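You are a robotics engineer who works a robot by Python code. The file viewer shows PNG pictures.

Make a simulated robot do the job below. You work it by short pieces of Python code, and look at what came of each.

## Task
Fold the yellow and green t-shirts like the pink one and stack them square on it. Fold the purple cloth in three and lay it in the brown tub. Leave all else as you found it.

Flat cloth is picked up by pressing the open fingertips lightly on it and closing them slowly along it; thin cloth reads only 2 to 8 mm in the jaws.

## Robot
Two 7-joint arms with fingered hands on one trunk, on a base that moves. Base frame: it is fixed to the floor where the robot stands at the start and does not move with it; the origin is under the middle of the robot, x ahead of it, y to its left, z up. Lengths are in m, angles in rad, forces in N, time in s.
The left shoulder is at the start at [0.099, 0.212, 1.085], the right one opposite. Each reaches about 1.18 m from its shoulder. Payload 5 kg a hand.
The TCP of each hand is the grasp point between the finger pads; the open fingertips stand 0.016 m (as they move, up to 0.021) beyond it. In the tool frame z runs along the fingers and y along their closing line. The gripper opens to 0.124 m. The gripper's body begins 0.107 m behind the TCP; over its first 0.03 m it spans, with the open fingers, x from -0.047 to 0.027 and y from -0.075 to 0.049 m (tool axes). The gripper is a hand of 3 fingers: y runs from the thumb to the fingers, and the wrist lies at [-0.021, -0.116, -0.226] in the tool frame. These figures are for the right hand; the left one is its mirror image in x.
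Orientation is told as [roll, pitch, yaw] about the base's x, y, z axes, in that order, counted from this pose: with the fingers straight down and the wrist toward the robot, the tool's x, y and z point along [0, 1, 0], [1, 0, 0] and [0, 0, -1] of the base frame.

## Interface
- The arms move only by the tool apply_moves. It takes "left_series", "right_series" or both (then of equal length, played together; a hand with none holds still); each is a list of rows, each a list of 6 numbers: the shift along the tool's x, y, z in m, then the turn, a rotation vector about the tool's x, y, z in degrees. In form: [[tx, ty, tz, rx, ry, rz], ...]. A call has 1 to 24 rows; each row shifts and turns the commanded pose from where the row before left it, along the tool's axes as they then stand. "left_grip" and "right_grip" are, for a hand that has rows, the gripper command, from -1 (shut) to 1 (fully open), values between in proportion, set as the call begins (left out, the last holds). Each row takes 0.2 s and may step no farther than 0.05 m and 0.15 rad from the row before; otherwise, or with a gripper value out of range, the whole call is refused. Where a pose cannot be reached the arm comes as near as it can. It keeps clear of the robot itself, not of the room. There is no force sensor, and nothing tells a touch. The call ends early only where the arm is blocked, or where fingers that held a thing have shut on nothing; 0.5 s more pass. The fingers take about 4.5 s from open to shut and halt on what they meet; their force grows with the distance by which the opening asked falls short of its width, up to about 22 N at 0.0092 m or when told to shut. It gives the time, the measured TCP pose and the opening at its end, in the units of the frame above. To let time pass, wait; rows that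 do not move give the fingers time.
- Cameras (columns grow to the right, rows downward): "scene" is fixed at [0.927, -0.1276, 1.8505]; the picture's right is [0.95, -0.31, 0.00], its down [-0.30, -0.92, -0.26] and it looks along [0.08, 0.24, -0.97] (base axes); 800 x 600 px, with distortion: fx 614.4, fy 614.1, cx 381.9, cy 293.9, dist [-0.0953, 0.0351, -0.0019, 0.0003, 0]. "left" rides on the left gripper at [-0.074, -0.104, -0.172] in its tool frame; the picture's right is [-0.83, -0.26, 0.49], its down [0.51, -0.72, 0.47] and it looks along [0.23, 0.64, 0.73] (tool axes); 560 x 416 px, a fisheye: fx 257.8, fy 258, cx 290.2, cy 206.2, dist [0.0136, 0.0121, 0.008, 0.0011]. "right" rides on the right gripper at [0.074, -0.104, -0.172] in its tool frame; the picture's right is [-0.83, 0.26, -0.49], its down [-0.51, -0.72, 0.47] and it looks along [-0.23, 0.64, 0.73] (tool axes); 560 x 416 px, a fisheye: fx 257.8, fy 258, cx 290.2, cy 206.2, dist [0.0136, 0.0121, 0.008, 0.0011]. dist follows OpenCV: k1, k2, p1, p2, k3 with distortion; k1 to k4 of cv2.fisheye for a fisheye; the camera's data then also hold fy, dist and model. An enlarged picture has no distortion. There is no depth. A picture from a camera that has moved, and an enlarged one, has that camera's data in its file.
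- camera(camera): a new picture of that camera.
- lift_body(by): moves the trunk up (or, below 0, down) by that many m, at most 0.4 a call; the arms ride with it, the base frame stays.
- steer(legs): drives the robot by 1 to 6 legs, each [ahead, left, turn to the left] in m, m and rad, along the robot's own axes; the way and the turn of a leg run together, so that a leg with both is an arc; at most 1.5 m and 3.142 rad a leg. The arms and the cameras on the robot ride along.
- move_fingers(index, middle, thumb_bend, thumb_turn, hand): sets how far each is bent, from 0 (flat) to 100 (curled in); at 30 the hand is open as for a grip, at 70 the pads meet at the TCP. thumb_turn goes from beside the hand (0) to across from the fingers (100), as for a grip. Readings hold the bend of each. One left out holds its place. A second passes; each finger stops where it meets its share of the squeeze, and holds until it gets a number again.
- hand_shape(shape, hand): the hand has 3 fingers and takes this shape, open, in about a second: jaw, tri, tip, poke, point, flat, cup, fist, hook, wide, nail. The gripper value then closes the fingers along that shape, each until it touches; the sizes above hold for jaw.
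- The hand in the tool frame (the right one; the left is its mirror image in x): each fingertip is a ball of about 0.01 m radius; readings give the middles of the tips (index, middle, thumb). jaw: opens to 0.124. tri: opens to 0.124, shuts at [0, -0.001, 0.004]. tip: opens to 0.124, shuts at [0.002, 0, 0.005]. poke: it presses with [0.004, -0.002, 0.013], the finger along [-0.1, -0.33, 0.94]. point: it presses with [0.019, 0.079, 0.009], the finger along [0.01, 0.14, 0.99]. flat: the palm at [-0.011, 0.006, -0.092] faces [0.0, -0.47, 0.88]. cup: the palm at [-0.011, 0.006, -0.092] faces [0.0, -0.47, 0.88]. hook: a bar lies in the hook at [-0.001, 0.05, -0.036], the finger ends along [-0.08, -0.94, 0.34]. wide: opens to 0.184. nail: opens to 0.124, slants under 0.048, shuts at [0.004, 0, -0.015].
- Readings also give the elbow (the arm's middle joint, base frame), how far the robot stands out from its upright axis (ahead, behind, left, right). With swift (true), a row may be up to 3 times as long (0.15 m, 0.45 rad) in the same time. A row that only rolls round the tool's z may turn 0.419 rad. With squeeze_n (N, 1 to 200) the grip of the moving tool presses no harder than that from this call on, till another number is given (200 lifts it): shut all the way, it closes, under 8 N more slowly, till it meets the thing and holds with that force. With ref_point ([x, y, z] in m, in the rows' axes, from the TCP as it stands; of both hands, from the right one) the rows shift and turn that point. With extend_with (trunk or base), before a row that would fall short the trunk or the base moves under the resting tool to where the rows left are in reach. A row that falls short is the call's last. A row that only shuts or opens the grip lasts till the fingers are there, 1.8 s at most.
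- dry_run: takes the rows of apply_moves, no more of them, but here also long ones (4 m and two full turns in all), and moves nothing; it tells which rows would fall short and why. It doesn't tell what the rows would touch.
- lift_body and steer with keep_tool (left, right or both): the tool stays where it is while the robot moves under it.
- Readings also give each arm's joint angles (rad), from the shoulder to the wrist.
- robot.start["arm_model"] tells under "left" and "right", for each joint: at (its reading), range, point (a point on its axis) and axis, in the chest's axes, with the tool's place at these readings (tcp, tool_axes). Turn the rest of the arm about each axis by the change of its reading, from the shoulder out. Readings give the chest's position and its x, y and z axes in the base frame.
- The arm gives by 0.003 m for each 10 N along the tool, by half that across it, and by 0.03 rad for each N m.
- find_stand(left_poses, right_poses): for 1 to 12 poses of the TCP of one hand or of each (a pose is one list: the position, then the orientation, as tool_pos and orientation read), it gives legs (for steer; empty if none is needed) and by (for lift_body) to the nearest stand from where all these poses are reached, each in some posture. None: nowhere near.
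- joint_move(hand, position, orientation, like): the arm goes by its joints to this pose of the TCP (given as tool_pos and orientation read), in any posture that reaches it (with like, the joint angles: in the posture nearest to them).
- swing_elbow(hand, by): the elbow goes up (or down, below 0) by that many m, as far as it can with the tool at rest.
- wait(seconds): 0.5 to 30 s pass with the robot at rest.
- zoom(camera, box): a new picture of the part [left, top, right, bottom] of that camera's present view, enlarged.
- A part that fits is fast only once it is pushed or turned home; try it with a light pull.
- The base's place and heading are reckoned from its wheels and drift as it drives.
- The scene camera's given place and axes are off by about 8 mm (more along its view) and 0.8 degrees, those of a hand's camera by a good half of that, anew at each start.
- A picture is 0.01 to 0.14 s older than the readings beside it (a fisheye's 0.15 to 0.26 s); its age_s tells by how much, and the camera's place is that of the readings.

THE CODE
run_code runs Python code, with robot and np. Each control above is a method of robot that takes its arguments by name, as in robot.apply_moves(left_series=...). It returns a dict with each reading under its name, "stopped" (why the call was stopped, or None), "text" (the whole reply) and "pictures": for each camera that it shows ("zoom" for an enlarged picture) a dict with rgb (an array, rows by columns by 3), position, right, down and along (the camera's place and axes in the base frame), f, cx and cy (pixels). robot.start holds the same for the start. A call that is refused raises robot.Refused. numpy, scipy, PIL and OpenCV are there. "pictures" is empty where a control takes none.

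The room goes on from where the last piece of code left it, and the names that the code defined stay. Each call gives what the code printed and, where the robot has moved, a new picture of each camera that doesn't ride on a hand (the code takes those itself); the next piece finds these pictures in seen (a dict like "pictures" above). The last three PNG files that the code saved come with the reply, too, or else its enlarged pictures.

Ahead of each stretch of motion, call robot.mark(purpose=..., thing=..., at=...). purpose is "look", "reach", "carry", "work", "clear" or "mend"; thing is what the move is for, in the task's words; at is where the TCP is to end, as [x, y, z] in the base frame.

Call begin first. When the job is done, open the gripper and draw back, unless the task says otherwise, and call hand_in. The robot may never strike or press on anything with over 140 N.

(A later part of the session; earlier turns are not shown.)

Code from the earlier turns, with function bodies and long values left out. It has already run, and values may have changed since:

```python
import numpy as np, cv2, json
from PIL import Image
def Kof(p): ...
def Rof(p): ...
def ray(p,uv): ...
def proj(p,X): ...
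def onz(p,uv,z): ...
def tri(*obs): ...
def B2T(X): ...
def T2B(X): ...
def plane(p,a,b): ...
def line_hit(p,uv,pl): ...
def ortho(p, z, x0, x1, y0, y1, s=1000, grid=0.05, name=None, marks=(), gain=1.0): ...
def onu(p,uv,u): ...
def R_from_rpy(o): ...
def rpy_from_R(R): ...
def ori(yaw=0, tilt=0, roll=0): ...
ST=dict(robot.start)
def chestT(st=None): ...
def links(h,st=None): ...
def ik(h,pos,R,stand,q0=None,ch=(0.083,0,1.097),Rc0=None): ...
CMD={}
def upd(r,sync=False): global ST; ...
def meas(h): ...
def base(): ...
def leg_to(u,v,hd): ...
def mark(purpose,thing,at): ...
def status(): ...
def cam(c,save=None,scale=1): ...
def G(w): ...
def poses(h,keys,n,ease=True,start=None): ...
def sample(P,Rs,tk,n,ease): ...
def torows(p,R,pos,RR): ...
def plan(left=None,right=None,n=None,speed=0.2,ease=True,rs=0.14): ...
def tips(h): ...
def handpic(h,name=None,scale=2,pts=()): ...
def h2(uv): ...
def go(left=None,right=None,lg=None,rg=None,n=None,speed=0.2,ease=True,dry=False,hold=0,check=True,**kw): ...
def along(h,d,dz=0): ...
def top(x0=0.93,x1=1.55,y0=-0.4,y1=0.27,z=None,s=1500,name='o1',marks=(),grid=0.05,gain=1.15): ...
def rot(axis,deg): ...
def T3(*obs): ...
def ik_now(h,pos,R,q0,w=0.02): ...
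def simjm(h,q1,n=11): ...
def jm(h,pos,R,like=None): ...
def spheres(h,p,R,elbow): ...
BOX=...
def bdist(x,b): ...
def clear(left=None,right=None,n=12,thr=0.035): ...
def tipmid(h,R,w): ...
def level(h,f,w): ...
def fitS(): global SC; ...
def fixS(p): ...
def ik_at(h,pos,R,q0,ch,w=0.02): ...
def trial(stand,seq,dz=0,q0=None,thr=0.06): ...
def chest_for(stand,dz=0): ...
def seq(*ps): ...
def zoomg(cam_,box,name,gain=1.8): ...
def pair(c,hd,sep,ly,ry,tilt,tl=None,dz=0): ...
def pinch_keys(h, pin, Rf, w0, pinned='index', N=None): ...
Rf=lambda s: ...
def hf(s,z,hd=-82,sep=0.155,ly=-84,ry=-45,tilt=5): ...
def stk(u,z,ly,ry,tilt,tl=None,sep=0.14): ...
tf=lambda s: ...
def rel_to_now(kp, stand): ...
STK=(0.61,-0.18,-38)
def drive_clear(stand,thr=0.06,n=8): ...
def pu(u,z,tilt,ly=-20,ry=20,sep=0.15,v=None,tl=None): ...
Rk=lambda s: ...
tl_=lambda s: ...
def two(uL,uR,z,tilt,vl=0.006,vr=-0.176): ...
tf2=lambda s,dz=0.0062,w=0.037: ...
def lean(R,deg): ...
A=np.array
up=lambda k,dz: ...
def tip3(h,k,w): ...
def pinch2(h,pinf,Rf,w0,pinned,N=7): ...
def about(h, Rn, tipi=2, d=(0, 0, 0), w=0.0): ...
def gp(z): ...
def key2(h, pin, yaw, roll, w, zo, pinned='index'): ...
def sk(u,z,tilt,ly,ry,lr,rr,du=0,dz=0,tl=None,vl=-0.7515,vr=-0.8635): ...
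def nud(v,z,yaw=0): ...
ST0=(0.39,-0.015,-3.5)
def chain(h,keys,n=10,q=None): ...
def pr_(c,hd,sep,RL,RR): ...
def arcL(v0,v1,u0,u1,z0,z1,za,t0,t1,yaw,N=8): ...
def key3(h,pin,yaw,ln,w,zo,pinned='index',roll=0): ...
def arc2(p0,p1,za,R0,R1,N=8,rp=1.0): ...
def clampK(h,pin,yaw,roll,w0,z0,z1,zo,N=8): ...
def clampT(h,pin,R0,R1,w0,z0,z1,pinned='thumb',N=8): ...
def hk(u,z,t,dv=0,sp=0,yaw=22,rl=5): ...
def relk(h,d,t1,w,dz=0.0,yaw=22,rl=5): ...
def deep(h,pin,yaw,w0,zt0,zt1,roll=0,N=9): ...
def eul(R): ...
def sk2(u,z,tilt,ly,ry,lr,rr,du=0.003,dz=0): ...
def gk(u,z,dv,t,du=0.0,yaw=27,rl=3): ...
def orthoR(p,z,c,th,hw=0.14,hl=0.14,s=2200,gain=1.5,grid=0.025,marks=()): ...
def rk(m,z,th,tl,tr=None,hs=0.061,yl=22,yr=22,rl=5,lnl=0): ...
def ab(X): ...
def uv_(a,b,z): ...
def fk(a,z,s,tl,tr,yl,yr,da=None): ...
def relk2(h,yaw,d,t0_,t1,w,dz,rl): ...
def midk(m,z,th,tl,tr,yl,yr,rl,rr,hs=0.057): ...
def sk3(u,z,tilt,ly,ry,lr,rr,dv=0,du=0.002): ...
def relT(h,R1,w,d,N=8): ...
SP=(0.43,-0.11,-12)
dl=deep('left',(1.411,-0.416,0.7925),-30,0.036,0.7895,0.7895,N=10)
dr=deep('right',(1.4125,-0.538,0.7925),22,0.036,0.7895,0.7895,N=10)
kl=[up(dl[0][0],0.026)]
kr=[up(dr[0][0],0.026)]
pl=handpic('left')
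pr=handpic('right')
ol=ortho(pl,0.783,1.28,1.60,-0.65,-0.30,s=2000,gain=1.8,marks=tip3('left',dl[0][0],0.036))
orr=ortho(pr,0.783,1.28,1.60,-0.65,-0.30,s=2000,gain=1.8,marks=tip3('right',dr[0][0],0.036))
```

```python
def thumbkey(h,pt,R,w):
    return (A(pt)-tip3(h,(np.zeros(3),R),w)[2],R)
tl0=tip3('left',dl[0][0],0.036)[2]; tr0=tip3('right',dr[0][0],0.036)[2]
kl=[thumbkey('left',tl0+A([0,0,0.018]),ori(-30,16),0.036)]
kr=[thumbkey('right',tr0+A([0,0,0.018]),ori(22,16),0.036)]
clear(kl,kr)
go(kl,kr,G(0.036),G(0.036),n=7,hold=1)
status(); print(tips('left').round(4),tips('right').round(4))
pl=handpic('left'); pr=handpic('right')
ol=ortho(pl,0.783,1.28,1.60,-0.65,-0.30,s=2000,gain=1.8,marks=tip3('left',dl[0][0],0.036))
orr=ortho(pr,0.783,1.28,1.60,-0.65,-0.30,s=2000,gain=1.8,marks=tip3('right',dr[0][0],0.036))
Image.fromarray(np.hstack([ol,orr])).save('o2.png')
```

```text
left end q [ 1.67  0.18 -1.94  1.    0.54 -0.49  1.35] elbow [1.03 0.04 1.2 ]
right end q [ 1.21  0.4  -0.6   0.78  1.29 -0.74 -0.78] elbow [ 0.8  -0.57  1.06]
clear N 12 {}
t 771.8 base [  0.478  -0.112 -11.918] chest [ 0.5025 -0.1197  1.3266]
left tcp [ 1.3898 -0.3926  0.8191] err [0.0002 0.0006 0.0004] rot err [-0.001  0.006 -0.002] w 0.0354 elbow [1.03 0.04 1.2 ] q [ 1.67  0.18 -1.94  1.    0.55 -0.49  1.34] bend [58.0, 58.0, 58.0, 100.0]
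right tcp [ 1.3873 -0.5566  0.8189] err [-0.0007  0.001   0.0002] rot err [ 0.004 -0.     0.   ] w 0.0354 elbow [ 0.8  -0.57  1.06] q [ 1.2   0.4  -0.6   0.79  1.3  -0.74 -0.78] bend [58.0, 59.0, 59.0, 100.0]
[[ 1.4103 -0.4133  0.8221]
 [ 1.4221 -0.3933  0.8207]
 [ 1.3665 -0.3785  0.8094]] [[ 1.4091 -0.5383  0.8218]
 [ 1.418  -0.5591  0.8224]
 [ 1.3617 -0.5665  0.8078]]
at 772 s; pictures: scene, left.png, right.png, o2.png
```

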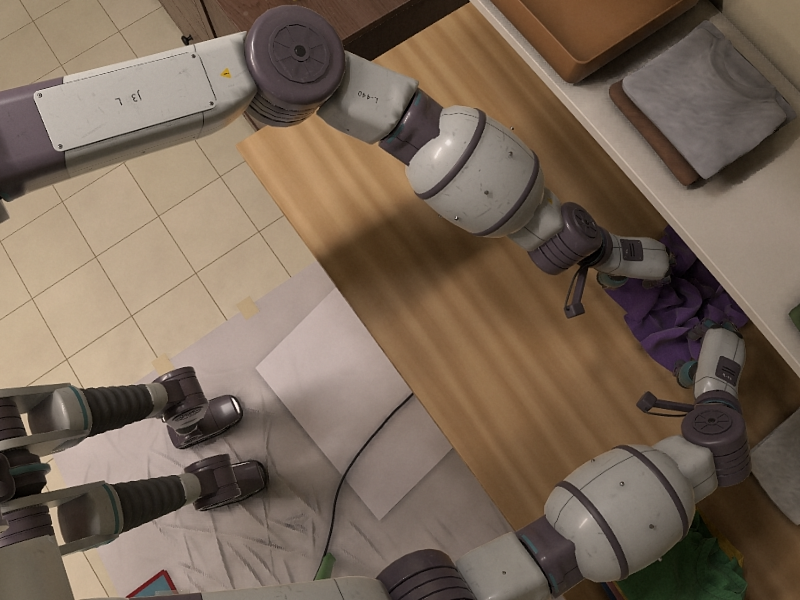

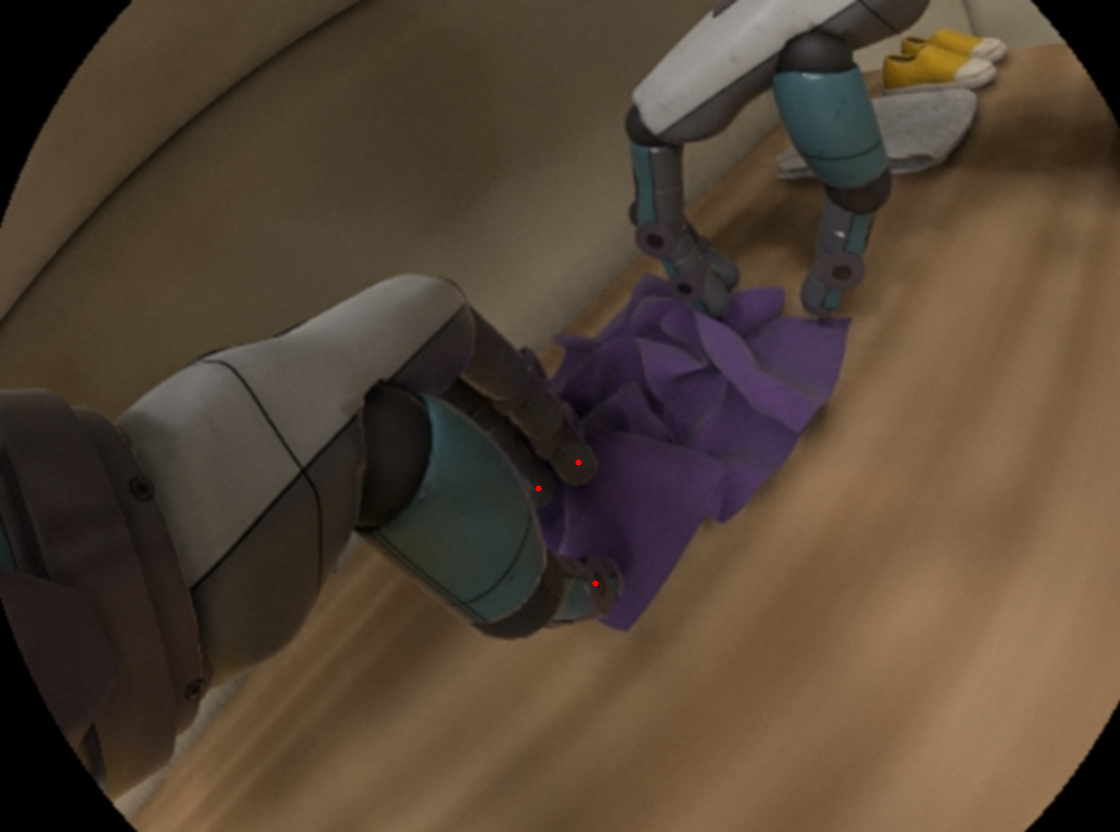

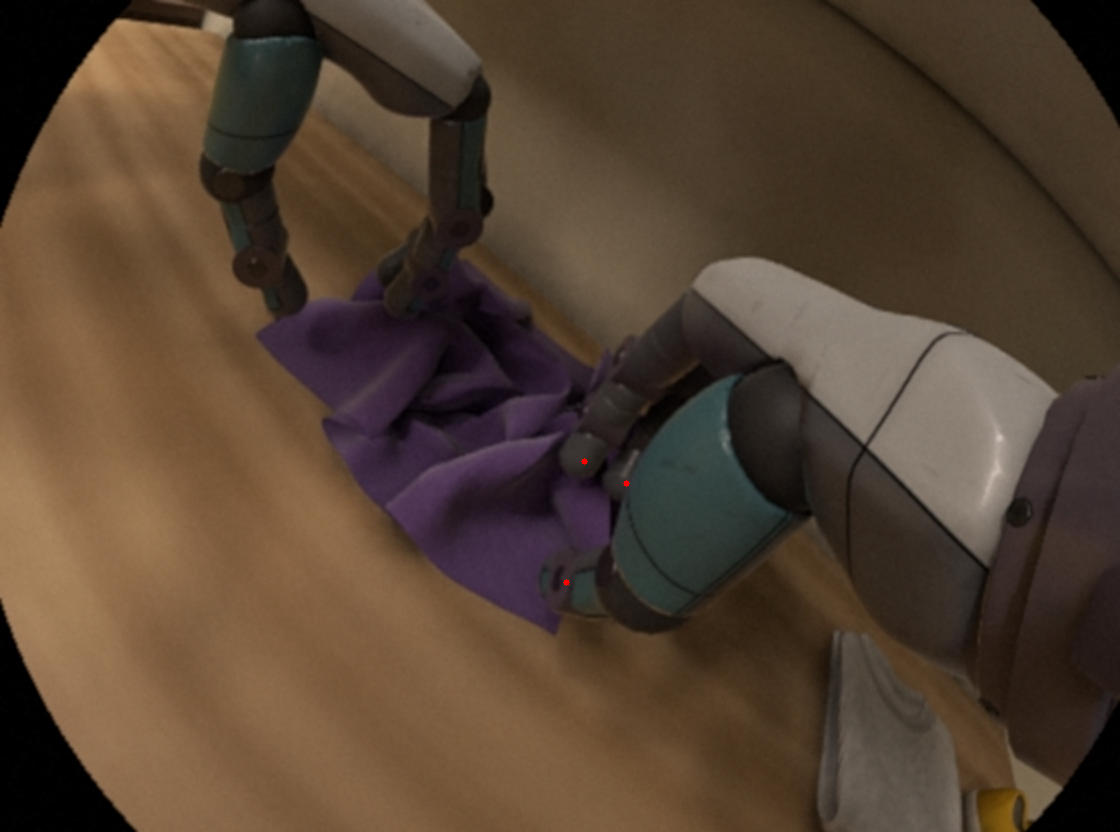

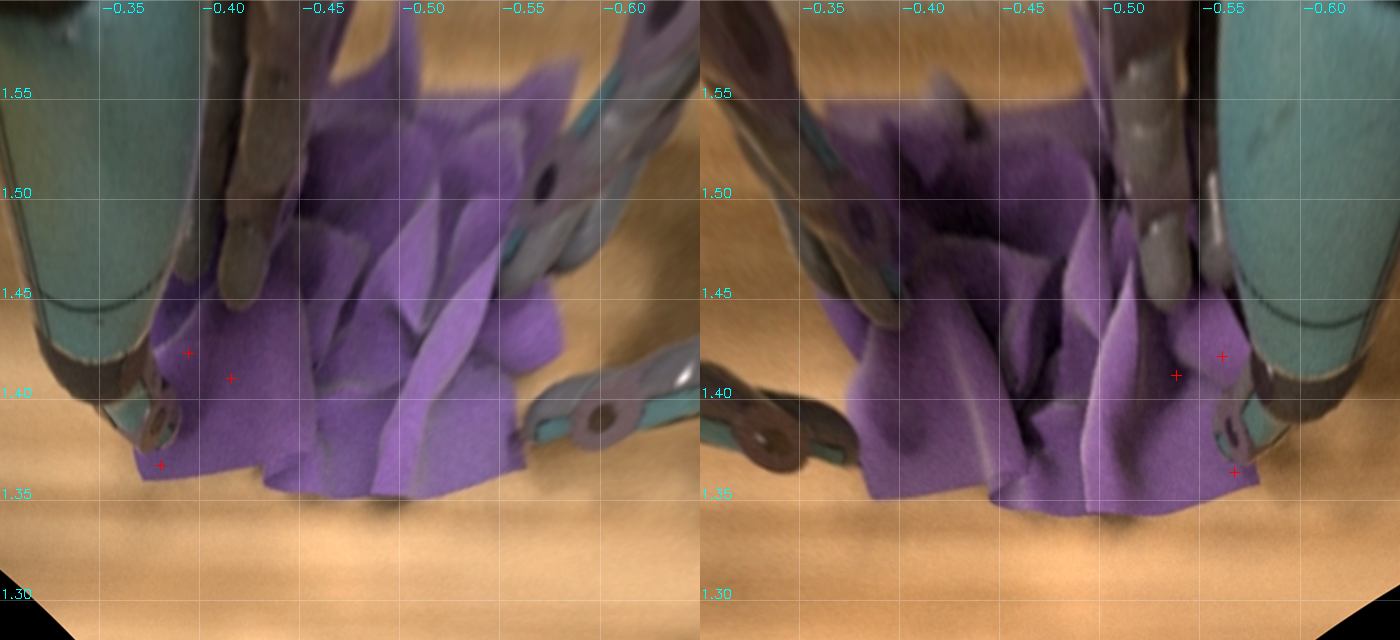

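```python
def deep_from_thumb(h,th,yaw,roll,w0,zp=0.7925,zt=0.7895,N=10):
    k,t=key2(h,A([0,0,zp]),yaw,roll,w0,zt); tt=tip3(h,k,w0)[2]
    pin=A([th[0]-tt[0],th[1]-tt[1],zp])
    return deep(h,pin,yaw,w0,zt,zt,roll,N)
dr=deep_from_thumb('right',(1.365,-0.5705),42,-6,0.0354)
dl=deep_from_thumb('left',(1.3675,-0.380),-34,3,0.0354)
print(tip3('left',dl[0][0],0.0354),dl[0][1],dl[-1][1]); print(tip3('right',dr[0][0],0.0354),dr[0][1],dr[-1][1])
clear([k for k,t in dl],[k for k,t in dr]); print(go([k for k,t in dl],[k for k,t in dr],dry=True))
ol=ortho(pl,0.783,1.33,1.48,-0.50,-0.33,s=4000,gain=1.8,marks=tip3('left',dl[0][0],0.036))
orr=ortho(pr,0.783,1.33,1.48,-0.62,-0.45,s=4000,gain=1.8,marks=tip3('right',dr[0][0],0.036))
Image.fromarray(np.hstack([ol,orr])).save('o2.png')
```

```text
[[ 1.4084 -0.4183  0.7925]
 [ 1.4223 -0.3975  0.7936]
 [ 1.3675 -0.38    0.7895]] 4.828750852829423 13.368162125367679
[[ 1.4002 -0.5269  0.7925]
 [ 1.4167 -0.5455  0.7949]
 [ 1.365  -0.5705  0.7895]] 5.307997827171801 14.668790460733383
left end q [ 1.65  0.08 -1.98  0.81  0.77 -0.41  1.09] elbow [ 1.02 -0.    1.19]
right end q [ 1.37  0.26 -0.52  0.36  1.49 -0.91 -1.44] elbow [ 0.87 -0.52  1.11]
clear N 12 {}
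N 5 ['every row is in reach']
True
at 772 s; pictures: scene, o2.png
```

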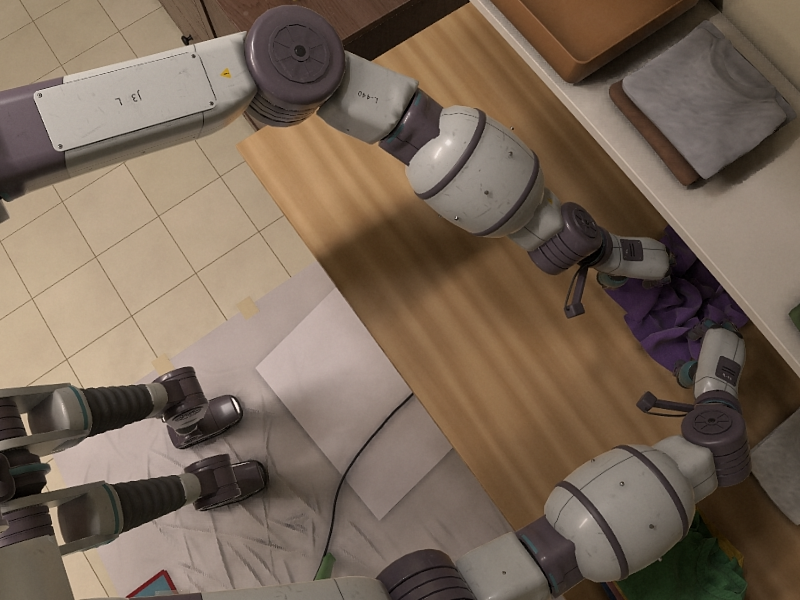

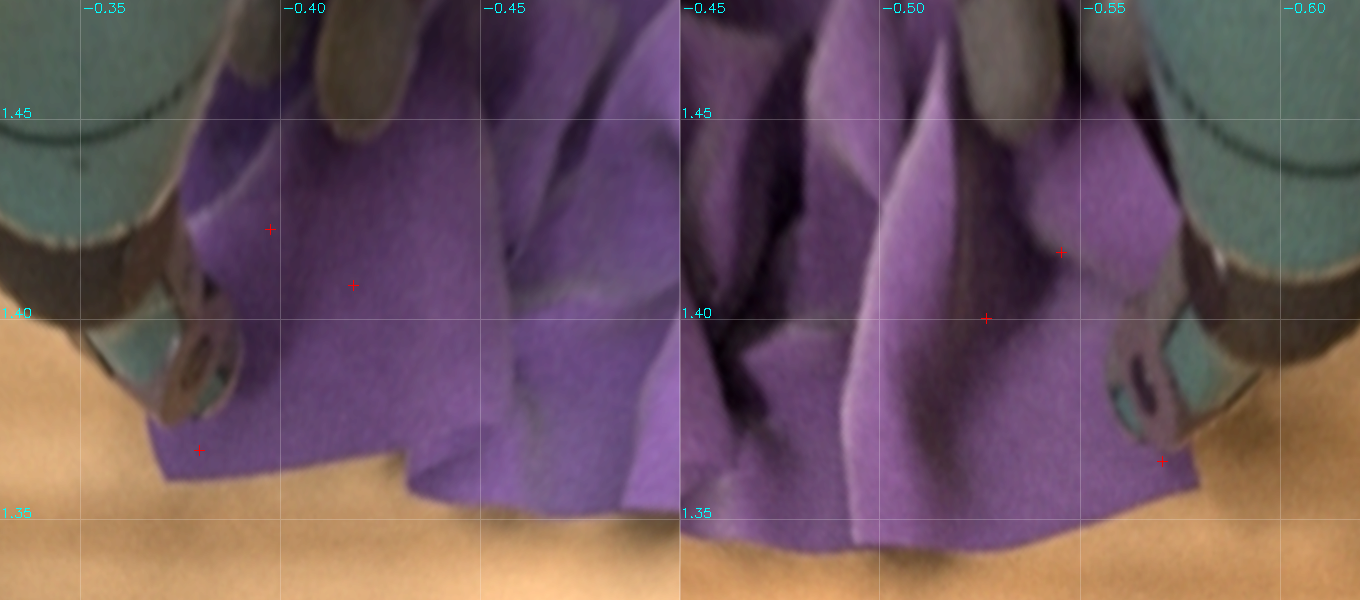

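```python
mark('reach','purple cloth',dl[0][0][0])
kl=[up(dl[0][0],0.012),dl[0][0]]; kr=[up(dr[0][0],0.012),dr[0][0]]
clear(kl,kr)
go(kl,kr,n=7,hold=1)
status(); print(tips('left').round(4),tips('right').round(4))
pl=handpic('left'); pr=handpic('right')
```

```text
left end q [ 1.69  0.06 -2.03  0.79  1.17 -0.48  0.78] elbow [ 1.02 -0.02  1.21]
right end q [ 1.39  0.27 -0.64  0.4   1.36 -0.95 -1.27] elbow [ 0.87 -0.52  1.12]
clear N 12 {('left', 'wrist', 'shelf'): (0.028, 9), ('right', 'wrist', 'shelf'): (0.03, 9)}
t 773.7 base [  0.478  -0.112 -11.918] chest [ 0.5015 -0.1197  1.3268]
left tcp [ 1.3895 -0.3948  0.7979] err [-0.0005  0.0006  0.0025] rot err [-0.003 -0.     0.004] w 0.0359 elbow [ 1.02 -0.01  1.21] q [ 1.69  0.06 -2.02  0.79  1.15 -0.48  0.78] bend [58.0, 58.0, 58.0, 100.0]
right tcp [ 1.3842 -0.5512  0.7974] err [-0.0007  0.0008  0.0018] rot err [ 0.004  0.001 -0.001] w 0.0356 elbow [ 0.87 -0.52  1.12] q [ 1.39  0.27 -0.64  0.4   1.36 -0.95 -1.26] bend [58.0, 59.0, 59.0, 100.0]
[[ 1.4089 -0.4166  0.7951]
 [ 1.4217 -0.3972  0.795 ]
 [ 1.3661 -0.3785  0.7935]] [[ 1.3989 -0.5268  0.7943]
 [ 1.4141 -0.5432  0.7972]
 [ 1.3639 -0.5709  0.7918]]
at 774 s; pictures: scene, left.png, right.png
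```

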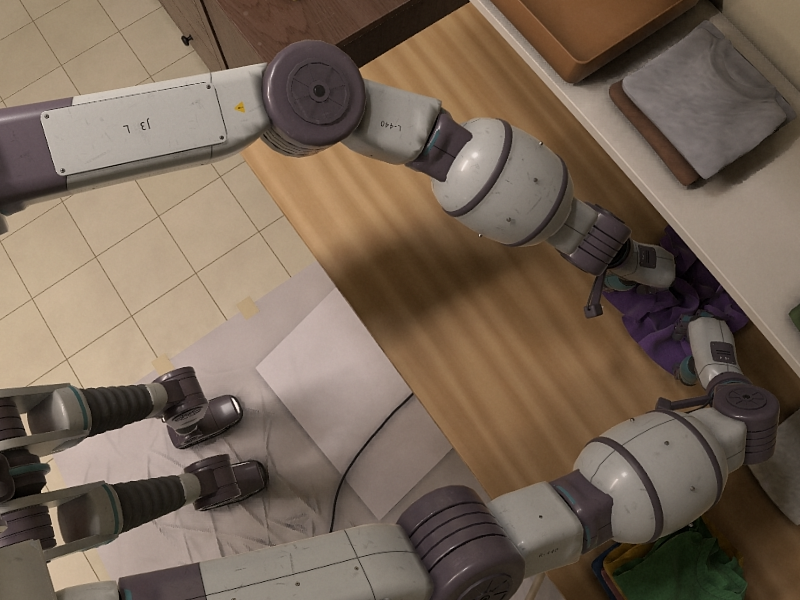

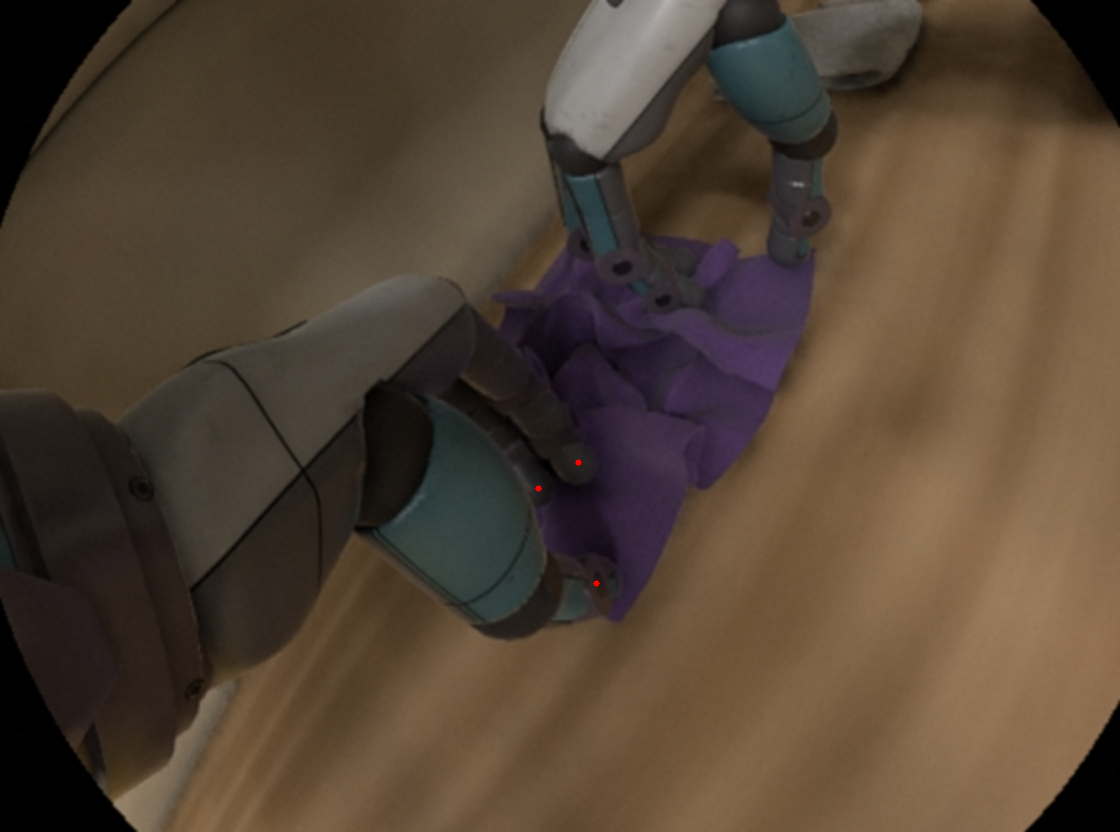

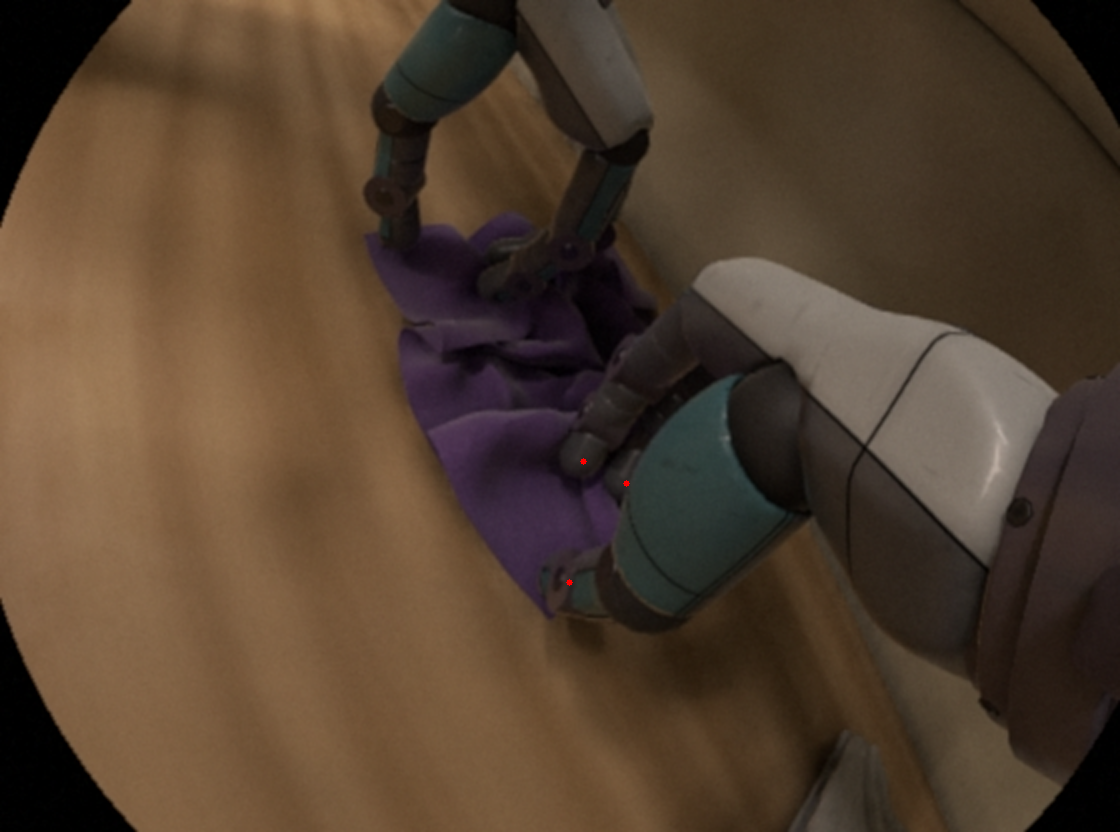

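```python
go([k for k,t in dl[1:]],[k for k,t in dr[1:]],-1,-1,n=8,ease=False,hold=3)
status(); print(tips('left').round(4),tips('right').round(4))
pl=handpic('left'); pr=handpic('right')
```

```text
t 776.3 base [  0.478  -0.112 -11.918] chest [ 0.5016 -0.1193  1.3266]
left tcp [ 1.4038 -0.4044  0.7988] err [-0.0004  0.0006  0.0035] rot err [ 0.004  0.003 -0.001] w 0.0 elbow [ 1.02 -0.    1.19] q [ 1.66  0.08 -1.99  0.82  0.78 -0.41  1.08] bend [71.0, 71.0, 70.0, 100.0]
right tcp [ 1.3966 -0.5409  0.7969] err [-0.001  -0.0003  0.0014] rot err [-0.002  0.002  0.004] w 0.0 elbow [ 0.87 -0.52  1.11] q [ 1.37  0.25 -0.52  0.35  1.48 -0.92 -1.45] bend [70.0, 72.0, 70.0, 100.0]
[[ 1.3956 -0.4167  0.7935]
 [ 1.4144 -0.3924  0.7945]
 [ 1.3957 -0.3989  0.7919]] [[ 1.3936 -0.5309  0.7927]
 [ 1.4082 -0.5516  0.7947]
 [ 1.3943 -0.5449  0.7931]]
at 777 s; pictures: scene, left.png, right.png
```

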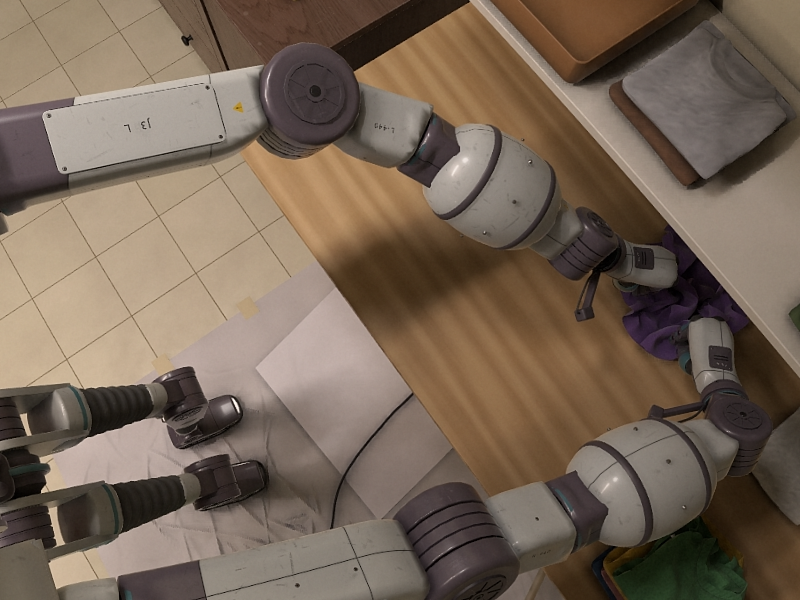

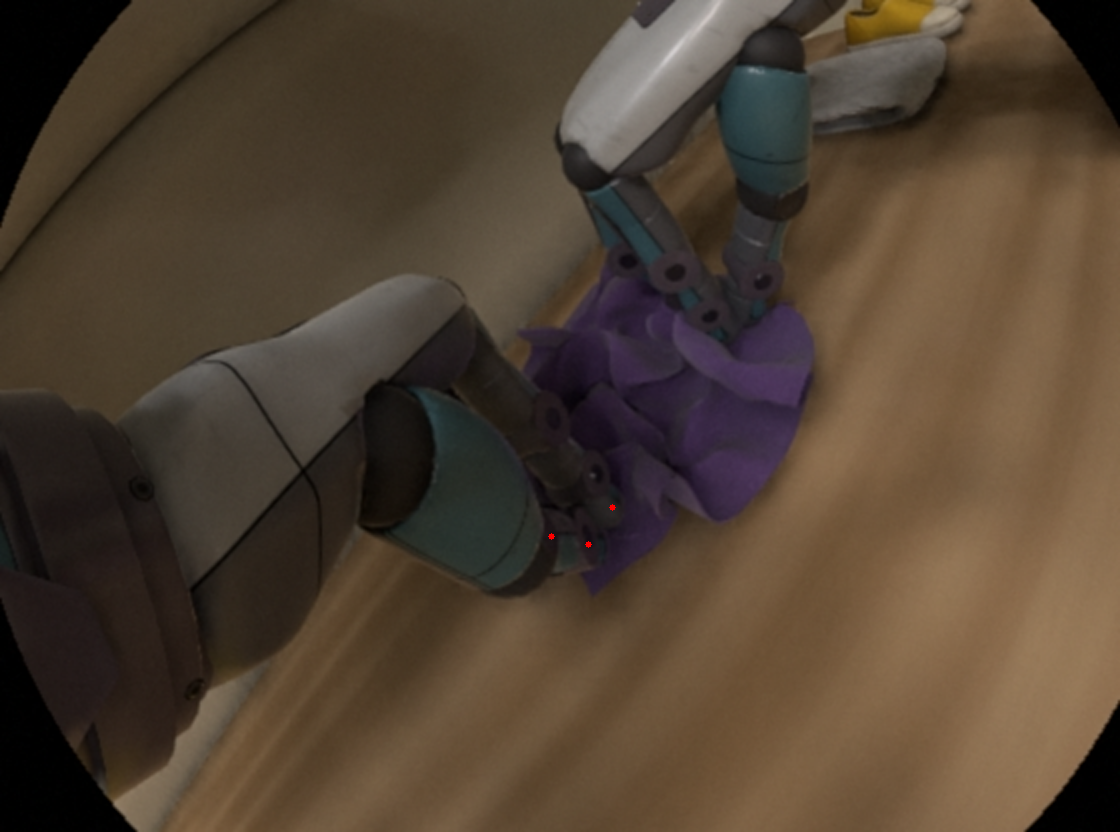

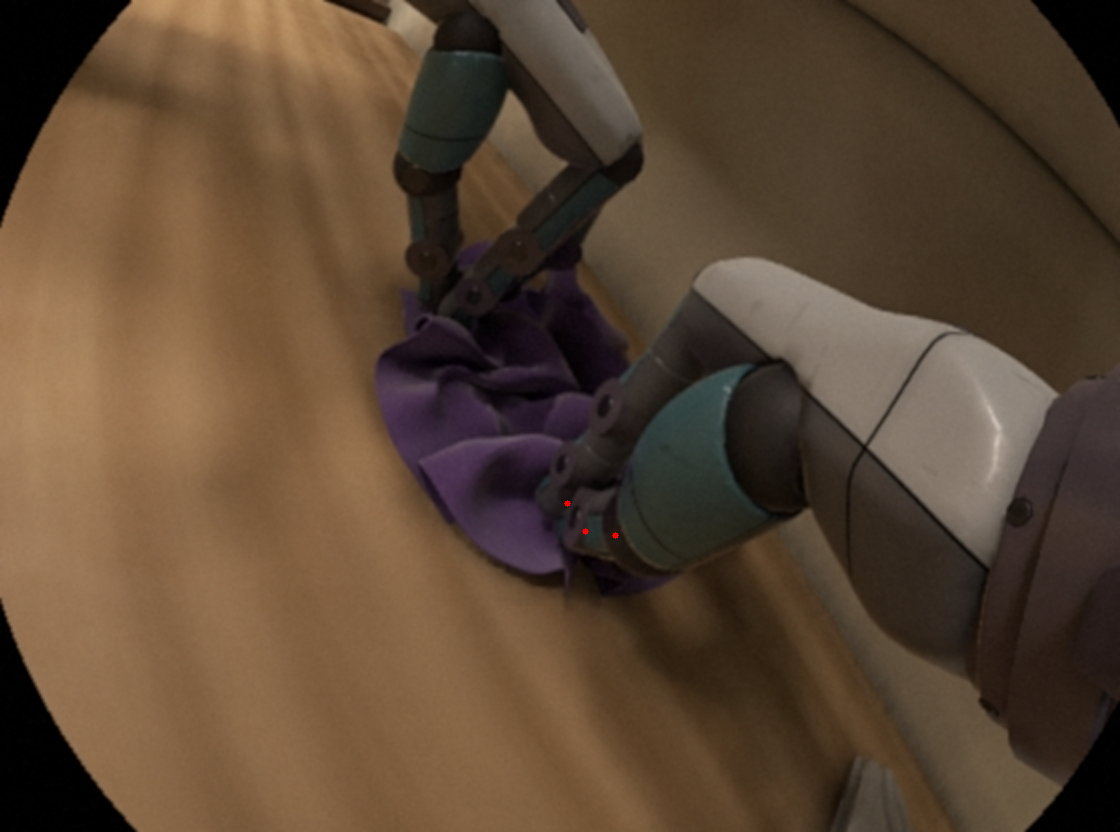

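```python
zoomg('left',[250,205,370,310],'z1',2.2); zoomg('right',[240,210,360,315],'z2',2.2)
a=zoomg('right',[180,110,280,190],'z3',2.6); b=zoomg('left',[320,115,420,195],'z4',2.0)
Image.fromarray(np.hstack([np.array(Image.open('z3.png')),np.array(Image.open('z4.png'))])).save('z3.png')
Image.open('z1.png').save('z1.png'); Image.open('z2.png').save('z2.png')
```

```text
at 777 s; pictures: z3.png, z1.png, z2.png
```

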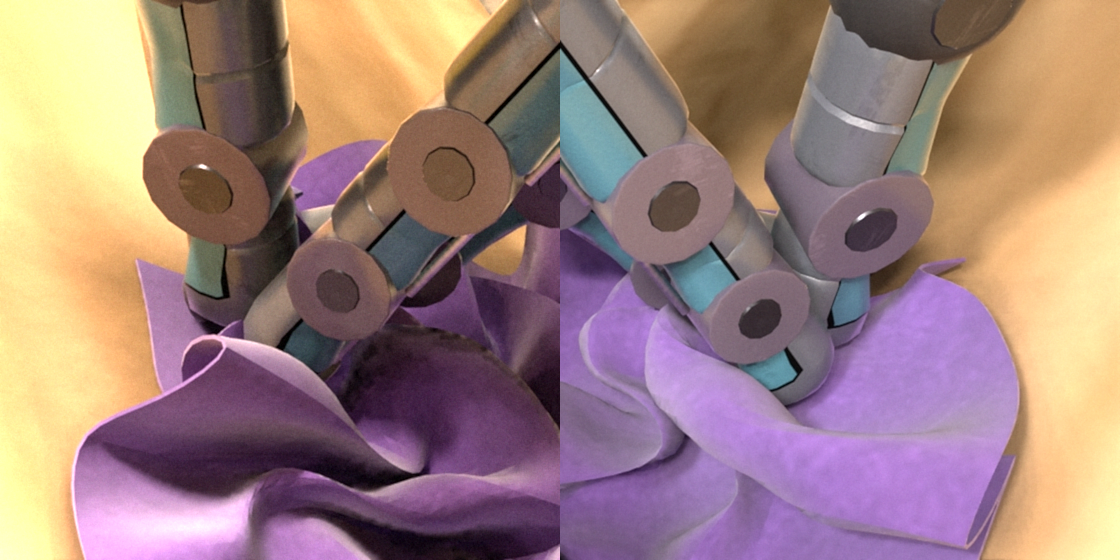

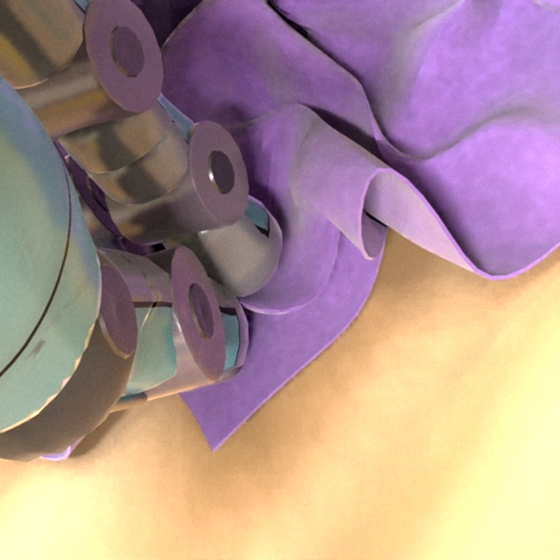

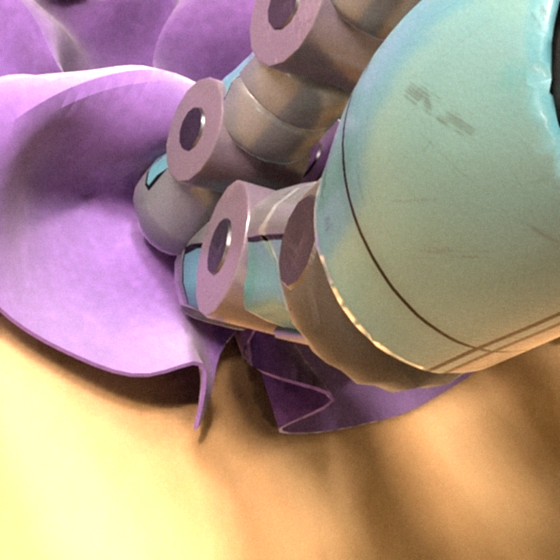

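```python
pL,RL=CMD['left']; pR,RR=CMD['right']
kl=[(pL+A([-0.004,0,0.012]),RL),(pL+A([-0.035,0.012,0.03]),ori(-32,17,2))]
kr=[(pR+A([-0.004,0,0.012]),RR),(pR+A([-0.035,-0.010,0.03]),ori(38,18,-4))]
clear(kl,kr); mark('carry','purple cloth',kl[-1][0])
go(kl,kr,speed=0.05)
status()
pl=handpic('left'); pr=handpic('right')
```

```text
left end q [ 1.65  0.22 -1.88  1.1   0.44 -0.56  1.34] elbow [1.03 0.06 1.19]
right end q [ 1.19  0.41 -0.52  0.79  1.45 -0.9  -1.15] elbow [ 0.79 -0.57  1.05]
clear N 12 {}
t 778.5 base [  0.478  -0.112 -11.918] chest [ 0.5029 -0.1196  1.3262]
left tcp [ 1.3705 -0.3927  0.8259] err [0.0013 0.0003 0.0006] rot err [ 0.004  0.002 -0.002] w 0.0 elbow [1.03 0.06 1.2 ] q [ 1.66  0.22 -1.9   1.1   0.46 -0.56  1.35] bend [71.0, 71.0, 70.0, 100.0]
right tcp [ 1.3623 -0.5501  0.8255] err [-0.0003  0.0005  0.    ] rot err [0.001 0.002 0.003] w 0.0 elbow [ 0.79 -0.58  1.06] q [ 1.19  0.42 -0.55  0.8   1.47 -0.89 -1.14] bend [70.0, 71.0, 70.0, 100.0]
at 779 s; pictures: scene, left.png, right.png
```

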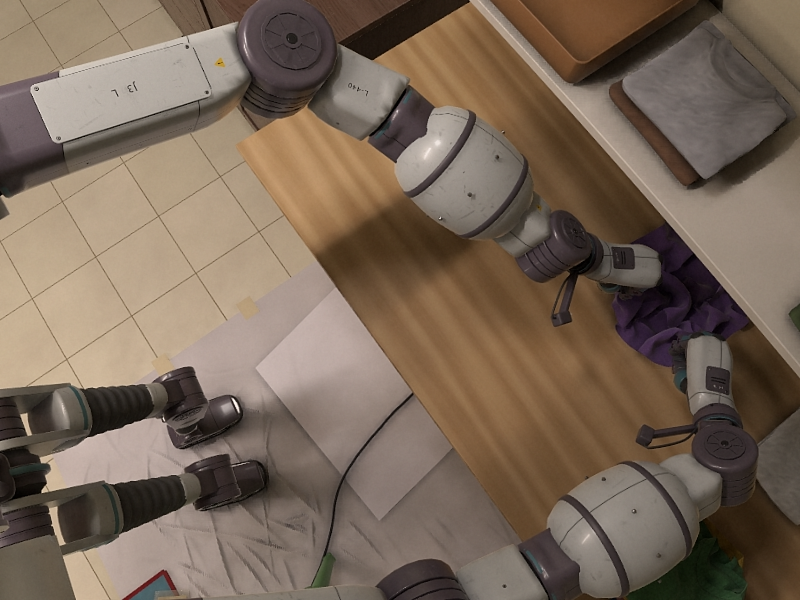

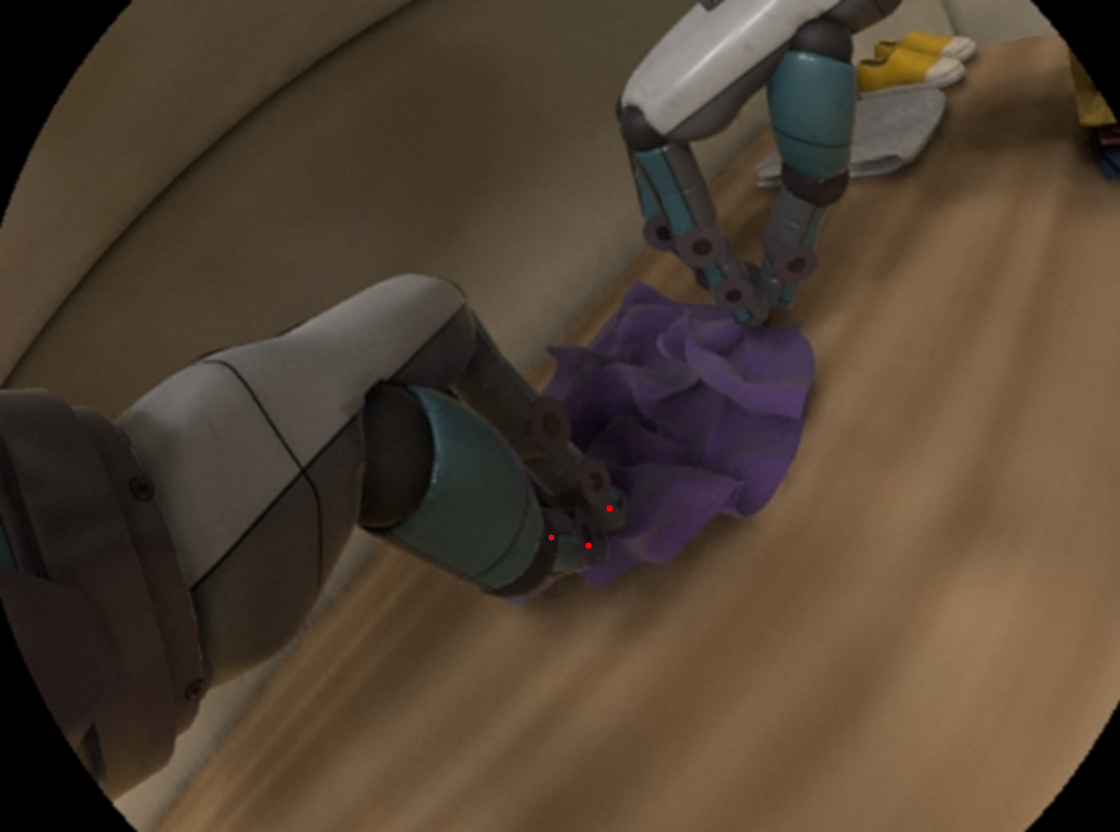

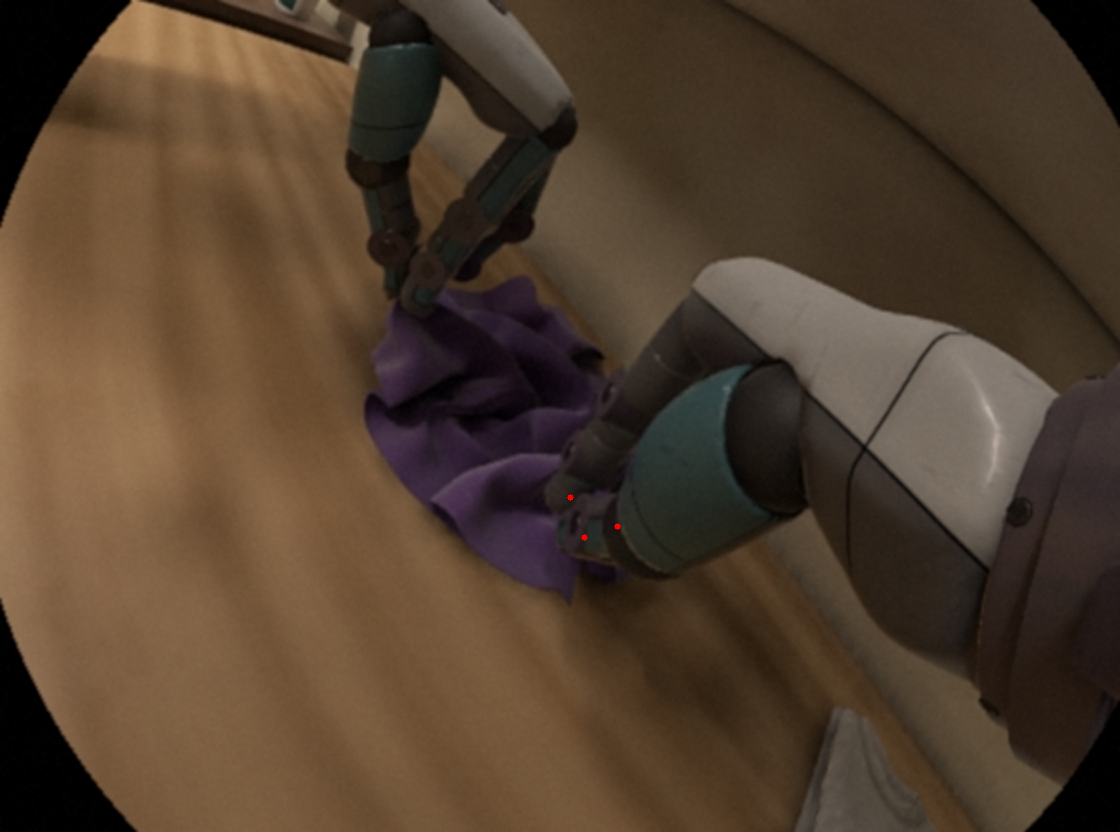

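```python
zoomg('left',[240,205,370,320],'z1',2.2); 
a=zoomg('right',[170,115,270,215],'z3',2.6); b=zoomg('left',[320,115,420,215],'z4',2.0)
Image.fromarray(np.hstack([np.array(Image.open('z3.png')),np.array(Image.open('z4.png')),np.array(Image.open('z1.png'))])).save('z3.png')
zr=zoomg('right',[200,200,340,320],'z2',2.0)
ol=ortho(pl,0.783,1.30,1.50,-0.63,-0.43,s=3000,gain=1.8)
orr=ortho(pr,0.783,1.30,1.50,-0.63,-0.43,s=3000,gain=1.8)
Image.fromarray(np.hstack([ol,orr])).save('o2.png')
```

```text
at 779 s; pictures: z3.png, z2.png, o2.png
```

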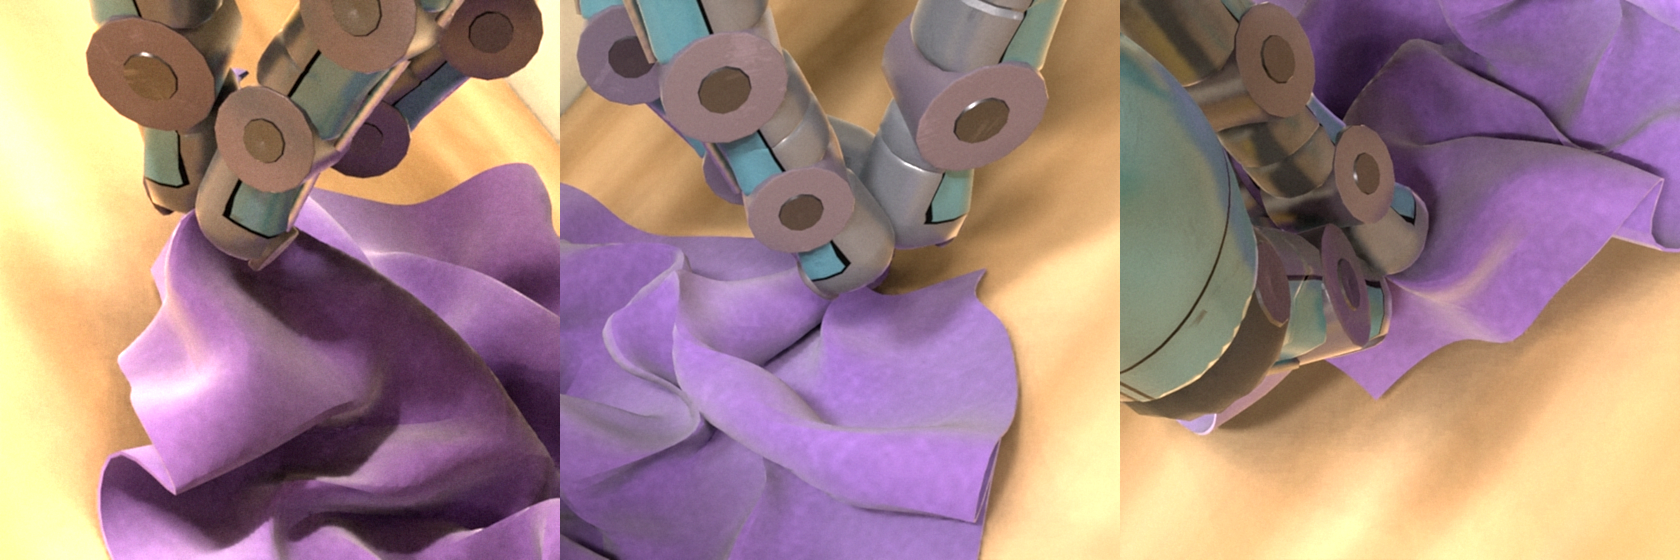

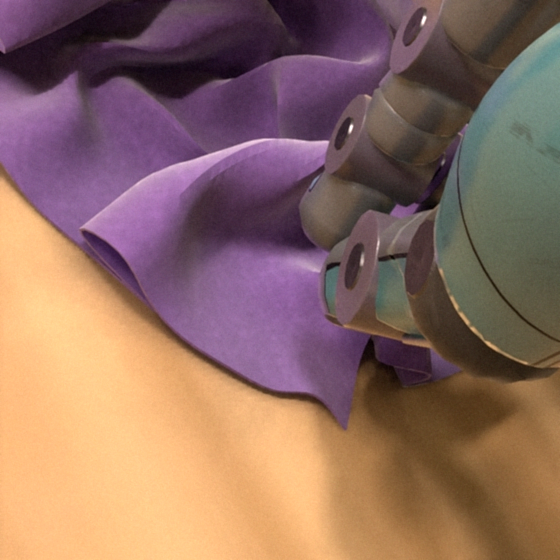

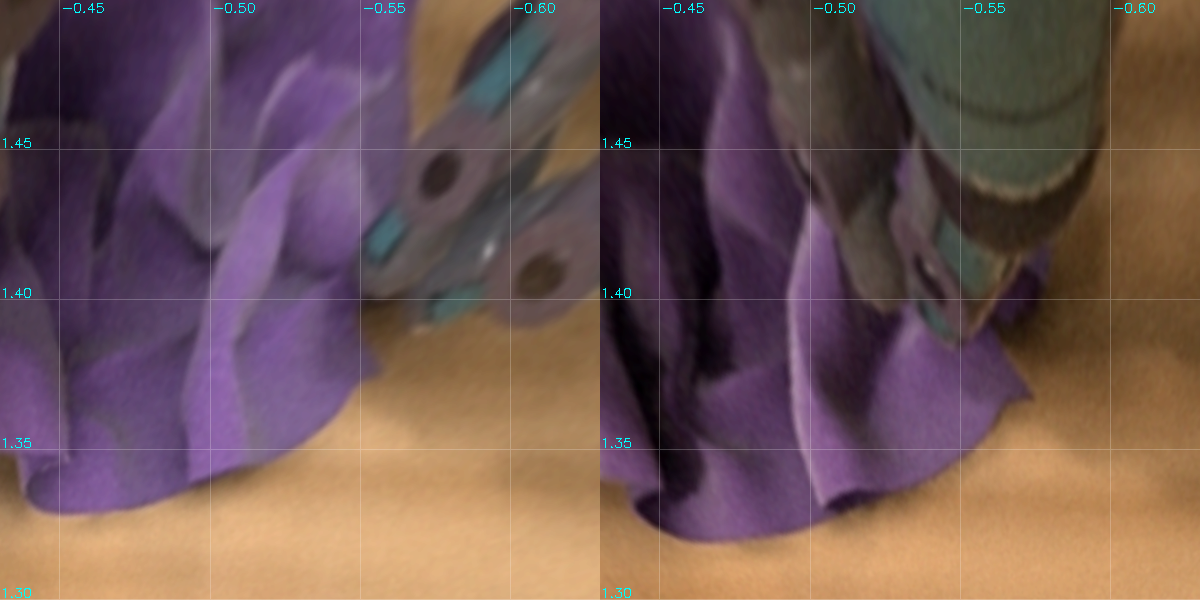

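```python
for uv in[(346,429),(330,400),(260,392),(180,345),(363,345),(83,232)]:
    print(uv,B2T(onz(zr,uv,0.783)).round(4))
print(T3((zr,(346,429)),(b,(982-560,270))))
print(T3((zr,(83,232)),(b,(1000-560,437))))
```

```text
(346, 429) [[ 1.3676 -0.5755  0.783 ]]
(330, 400) [[ 1.3684 -0.5678  0.783 ]]
(260, 392) [[ 1.3506 -0.5575  0.783 ]]
(180, 345) [[ 1.3377 -0.5393  0.783 ]]
(363, 345) [[ 1.3901 -0.561   0.783 ]]
(83, 232) [[ 1.3307 -0.5057  0.783 ]]
(array([ 1.3908, -0.5755,  0.7635]), [0.002, 0.002])
(array([ 1.3333, -0.5065,  0.7882]), [0.0054, 0.0054])
at 779 s; pictures: none, as the robot has not moved
```

```python
W=0.046
Rr=ori(35,21,0)
k1=thumbkey('right',(1.366,-0.560,0.812),Rr,W); k2=thumbkey('right',(1.371,-0.559,0.7895),Rr,W)
print(k1[0],CMD['right'][0])
clear(None,[k1,k2]); mark('mend','purple cloth',k2[0])
go(None,[k1],rg=G(W),n=7); go(None,[k2],n=4,hold=1)
status(); print(tips('right').round(4))
pl=handpic('left'); pr=handpic('right')
```

```text
[ 1.3902 -0.5431  0.8272] [ 1.3626 -0.5506  0.8255]
left end q [ 1.66  0.22 -1.9   1.1   0.46 -0.56  1.35] elbow [1.03 0.06 1.2 ]
right end q [ 1.3   0.29 -0.47  0.45  1.57 -0.89 -1.35] elbow [ 0.85 -0.53  1.09]
clear N 12 {}
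t 782.1 base [  0.478  -0.112 -11.918] chest [ 0.5022 -0.1196  1.3264]
left tcp [ 1.3694 -0.3921  0.8257] err [0.0002 0.0008 0.0004] rot err [ 0.004  0.002 -0.002] w 0.0 elbow [1.03 0.06 1.2 ] q [ 1.66  0.22 -1.9   1.1   0.45 -0.56  1.35] bend [71.0, 71.0, 70.0, 100.0]
right tcp [ 1.3949 -0.5419  0.8068] err [-0.0003  0.0002  0.0021] rot err [-0.    -0.001  0.003] w 0.0442 elbow [ 0.85 -0.53  1.09] q [ 1.3   0.29 -0.47  0.46  1.56 -0.9  -1.35] bend [55.0, 55.0, 56.0, 100.0]
[[ 1.4156 -0.5177  0.8135]
 [ 1.4306 -0.537   0.8131]
 [ 1.3711 -0.5588  0.7911]]
at 782 s; pictures: scene, left.png, right.png
```

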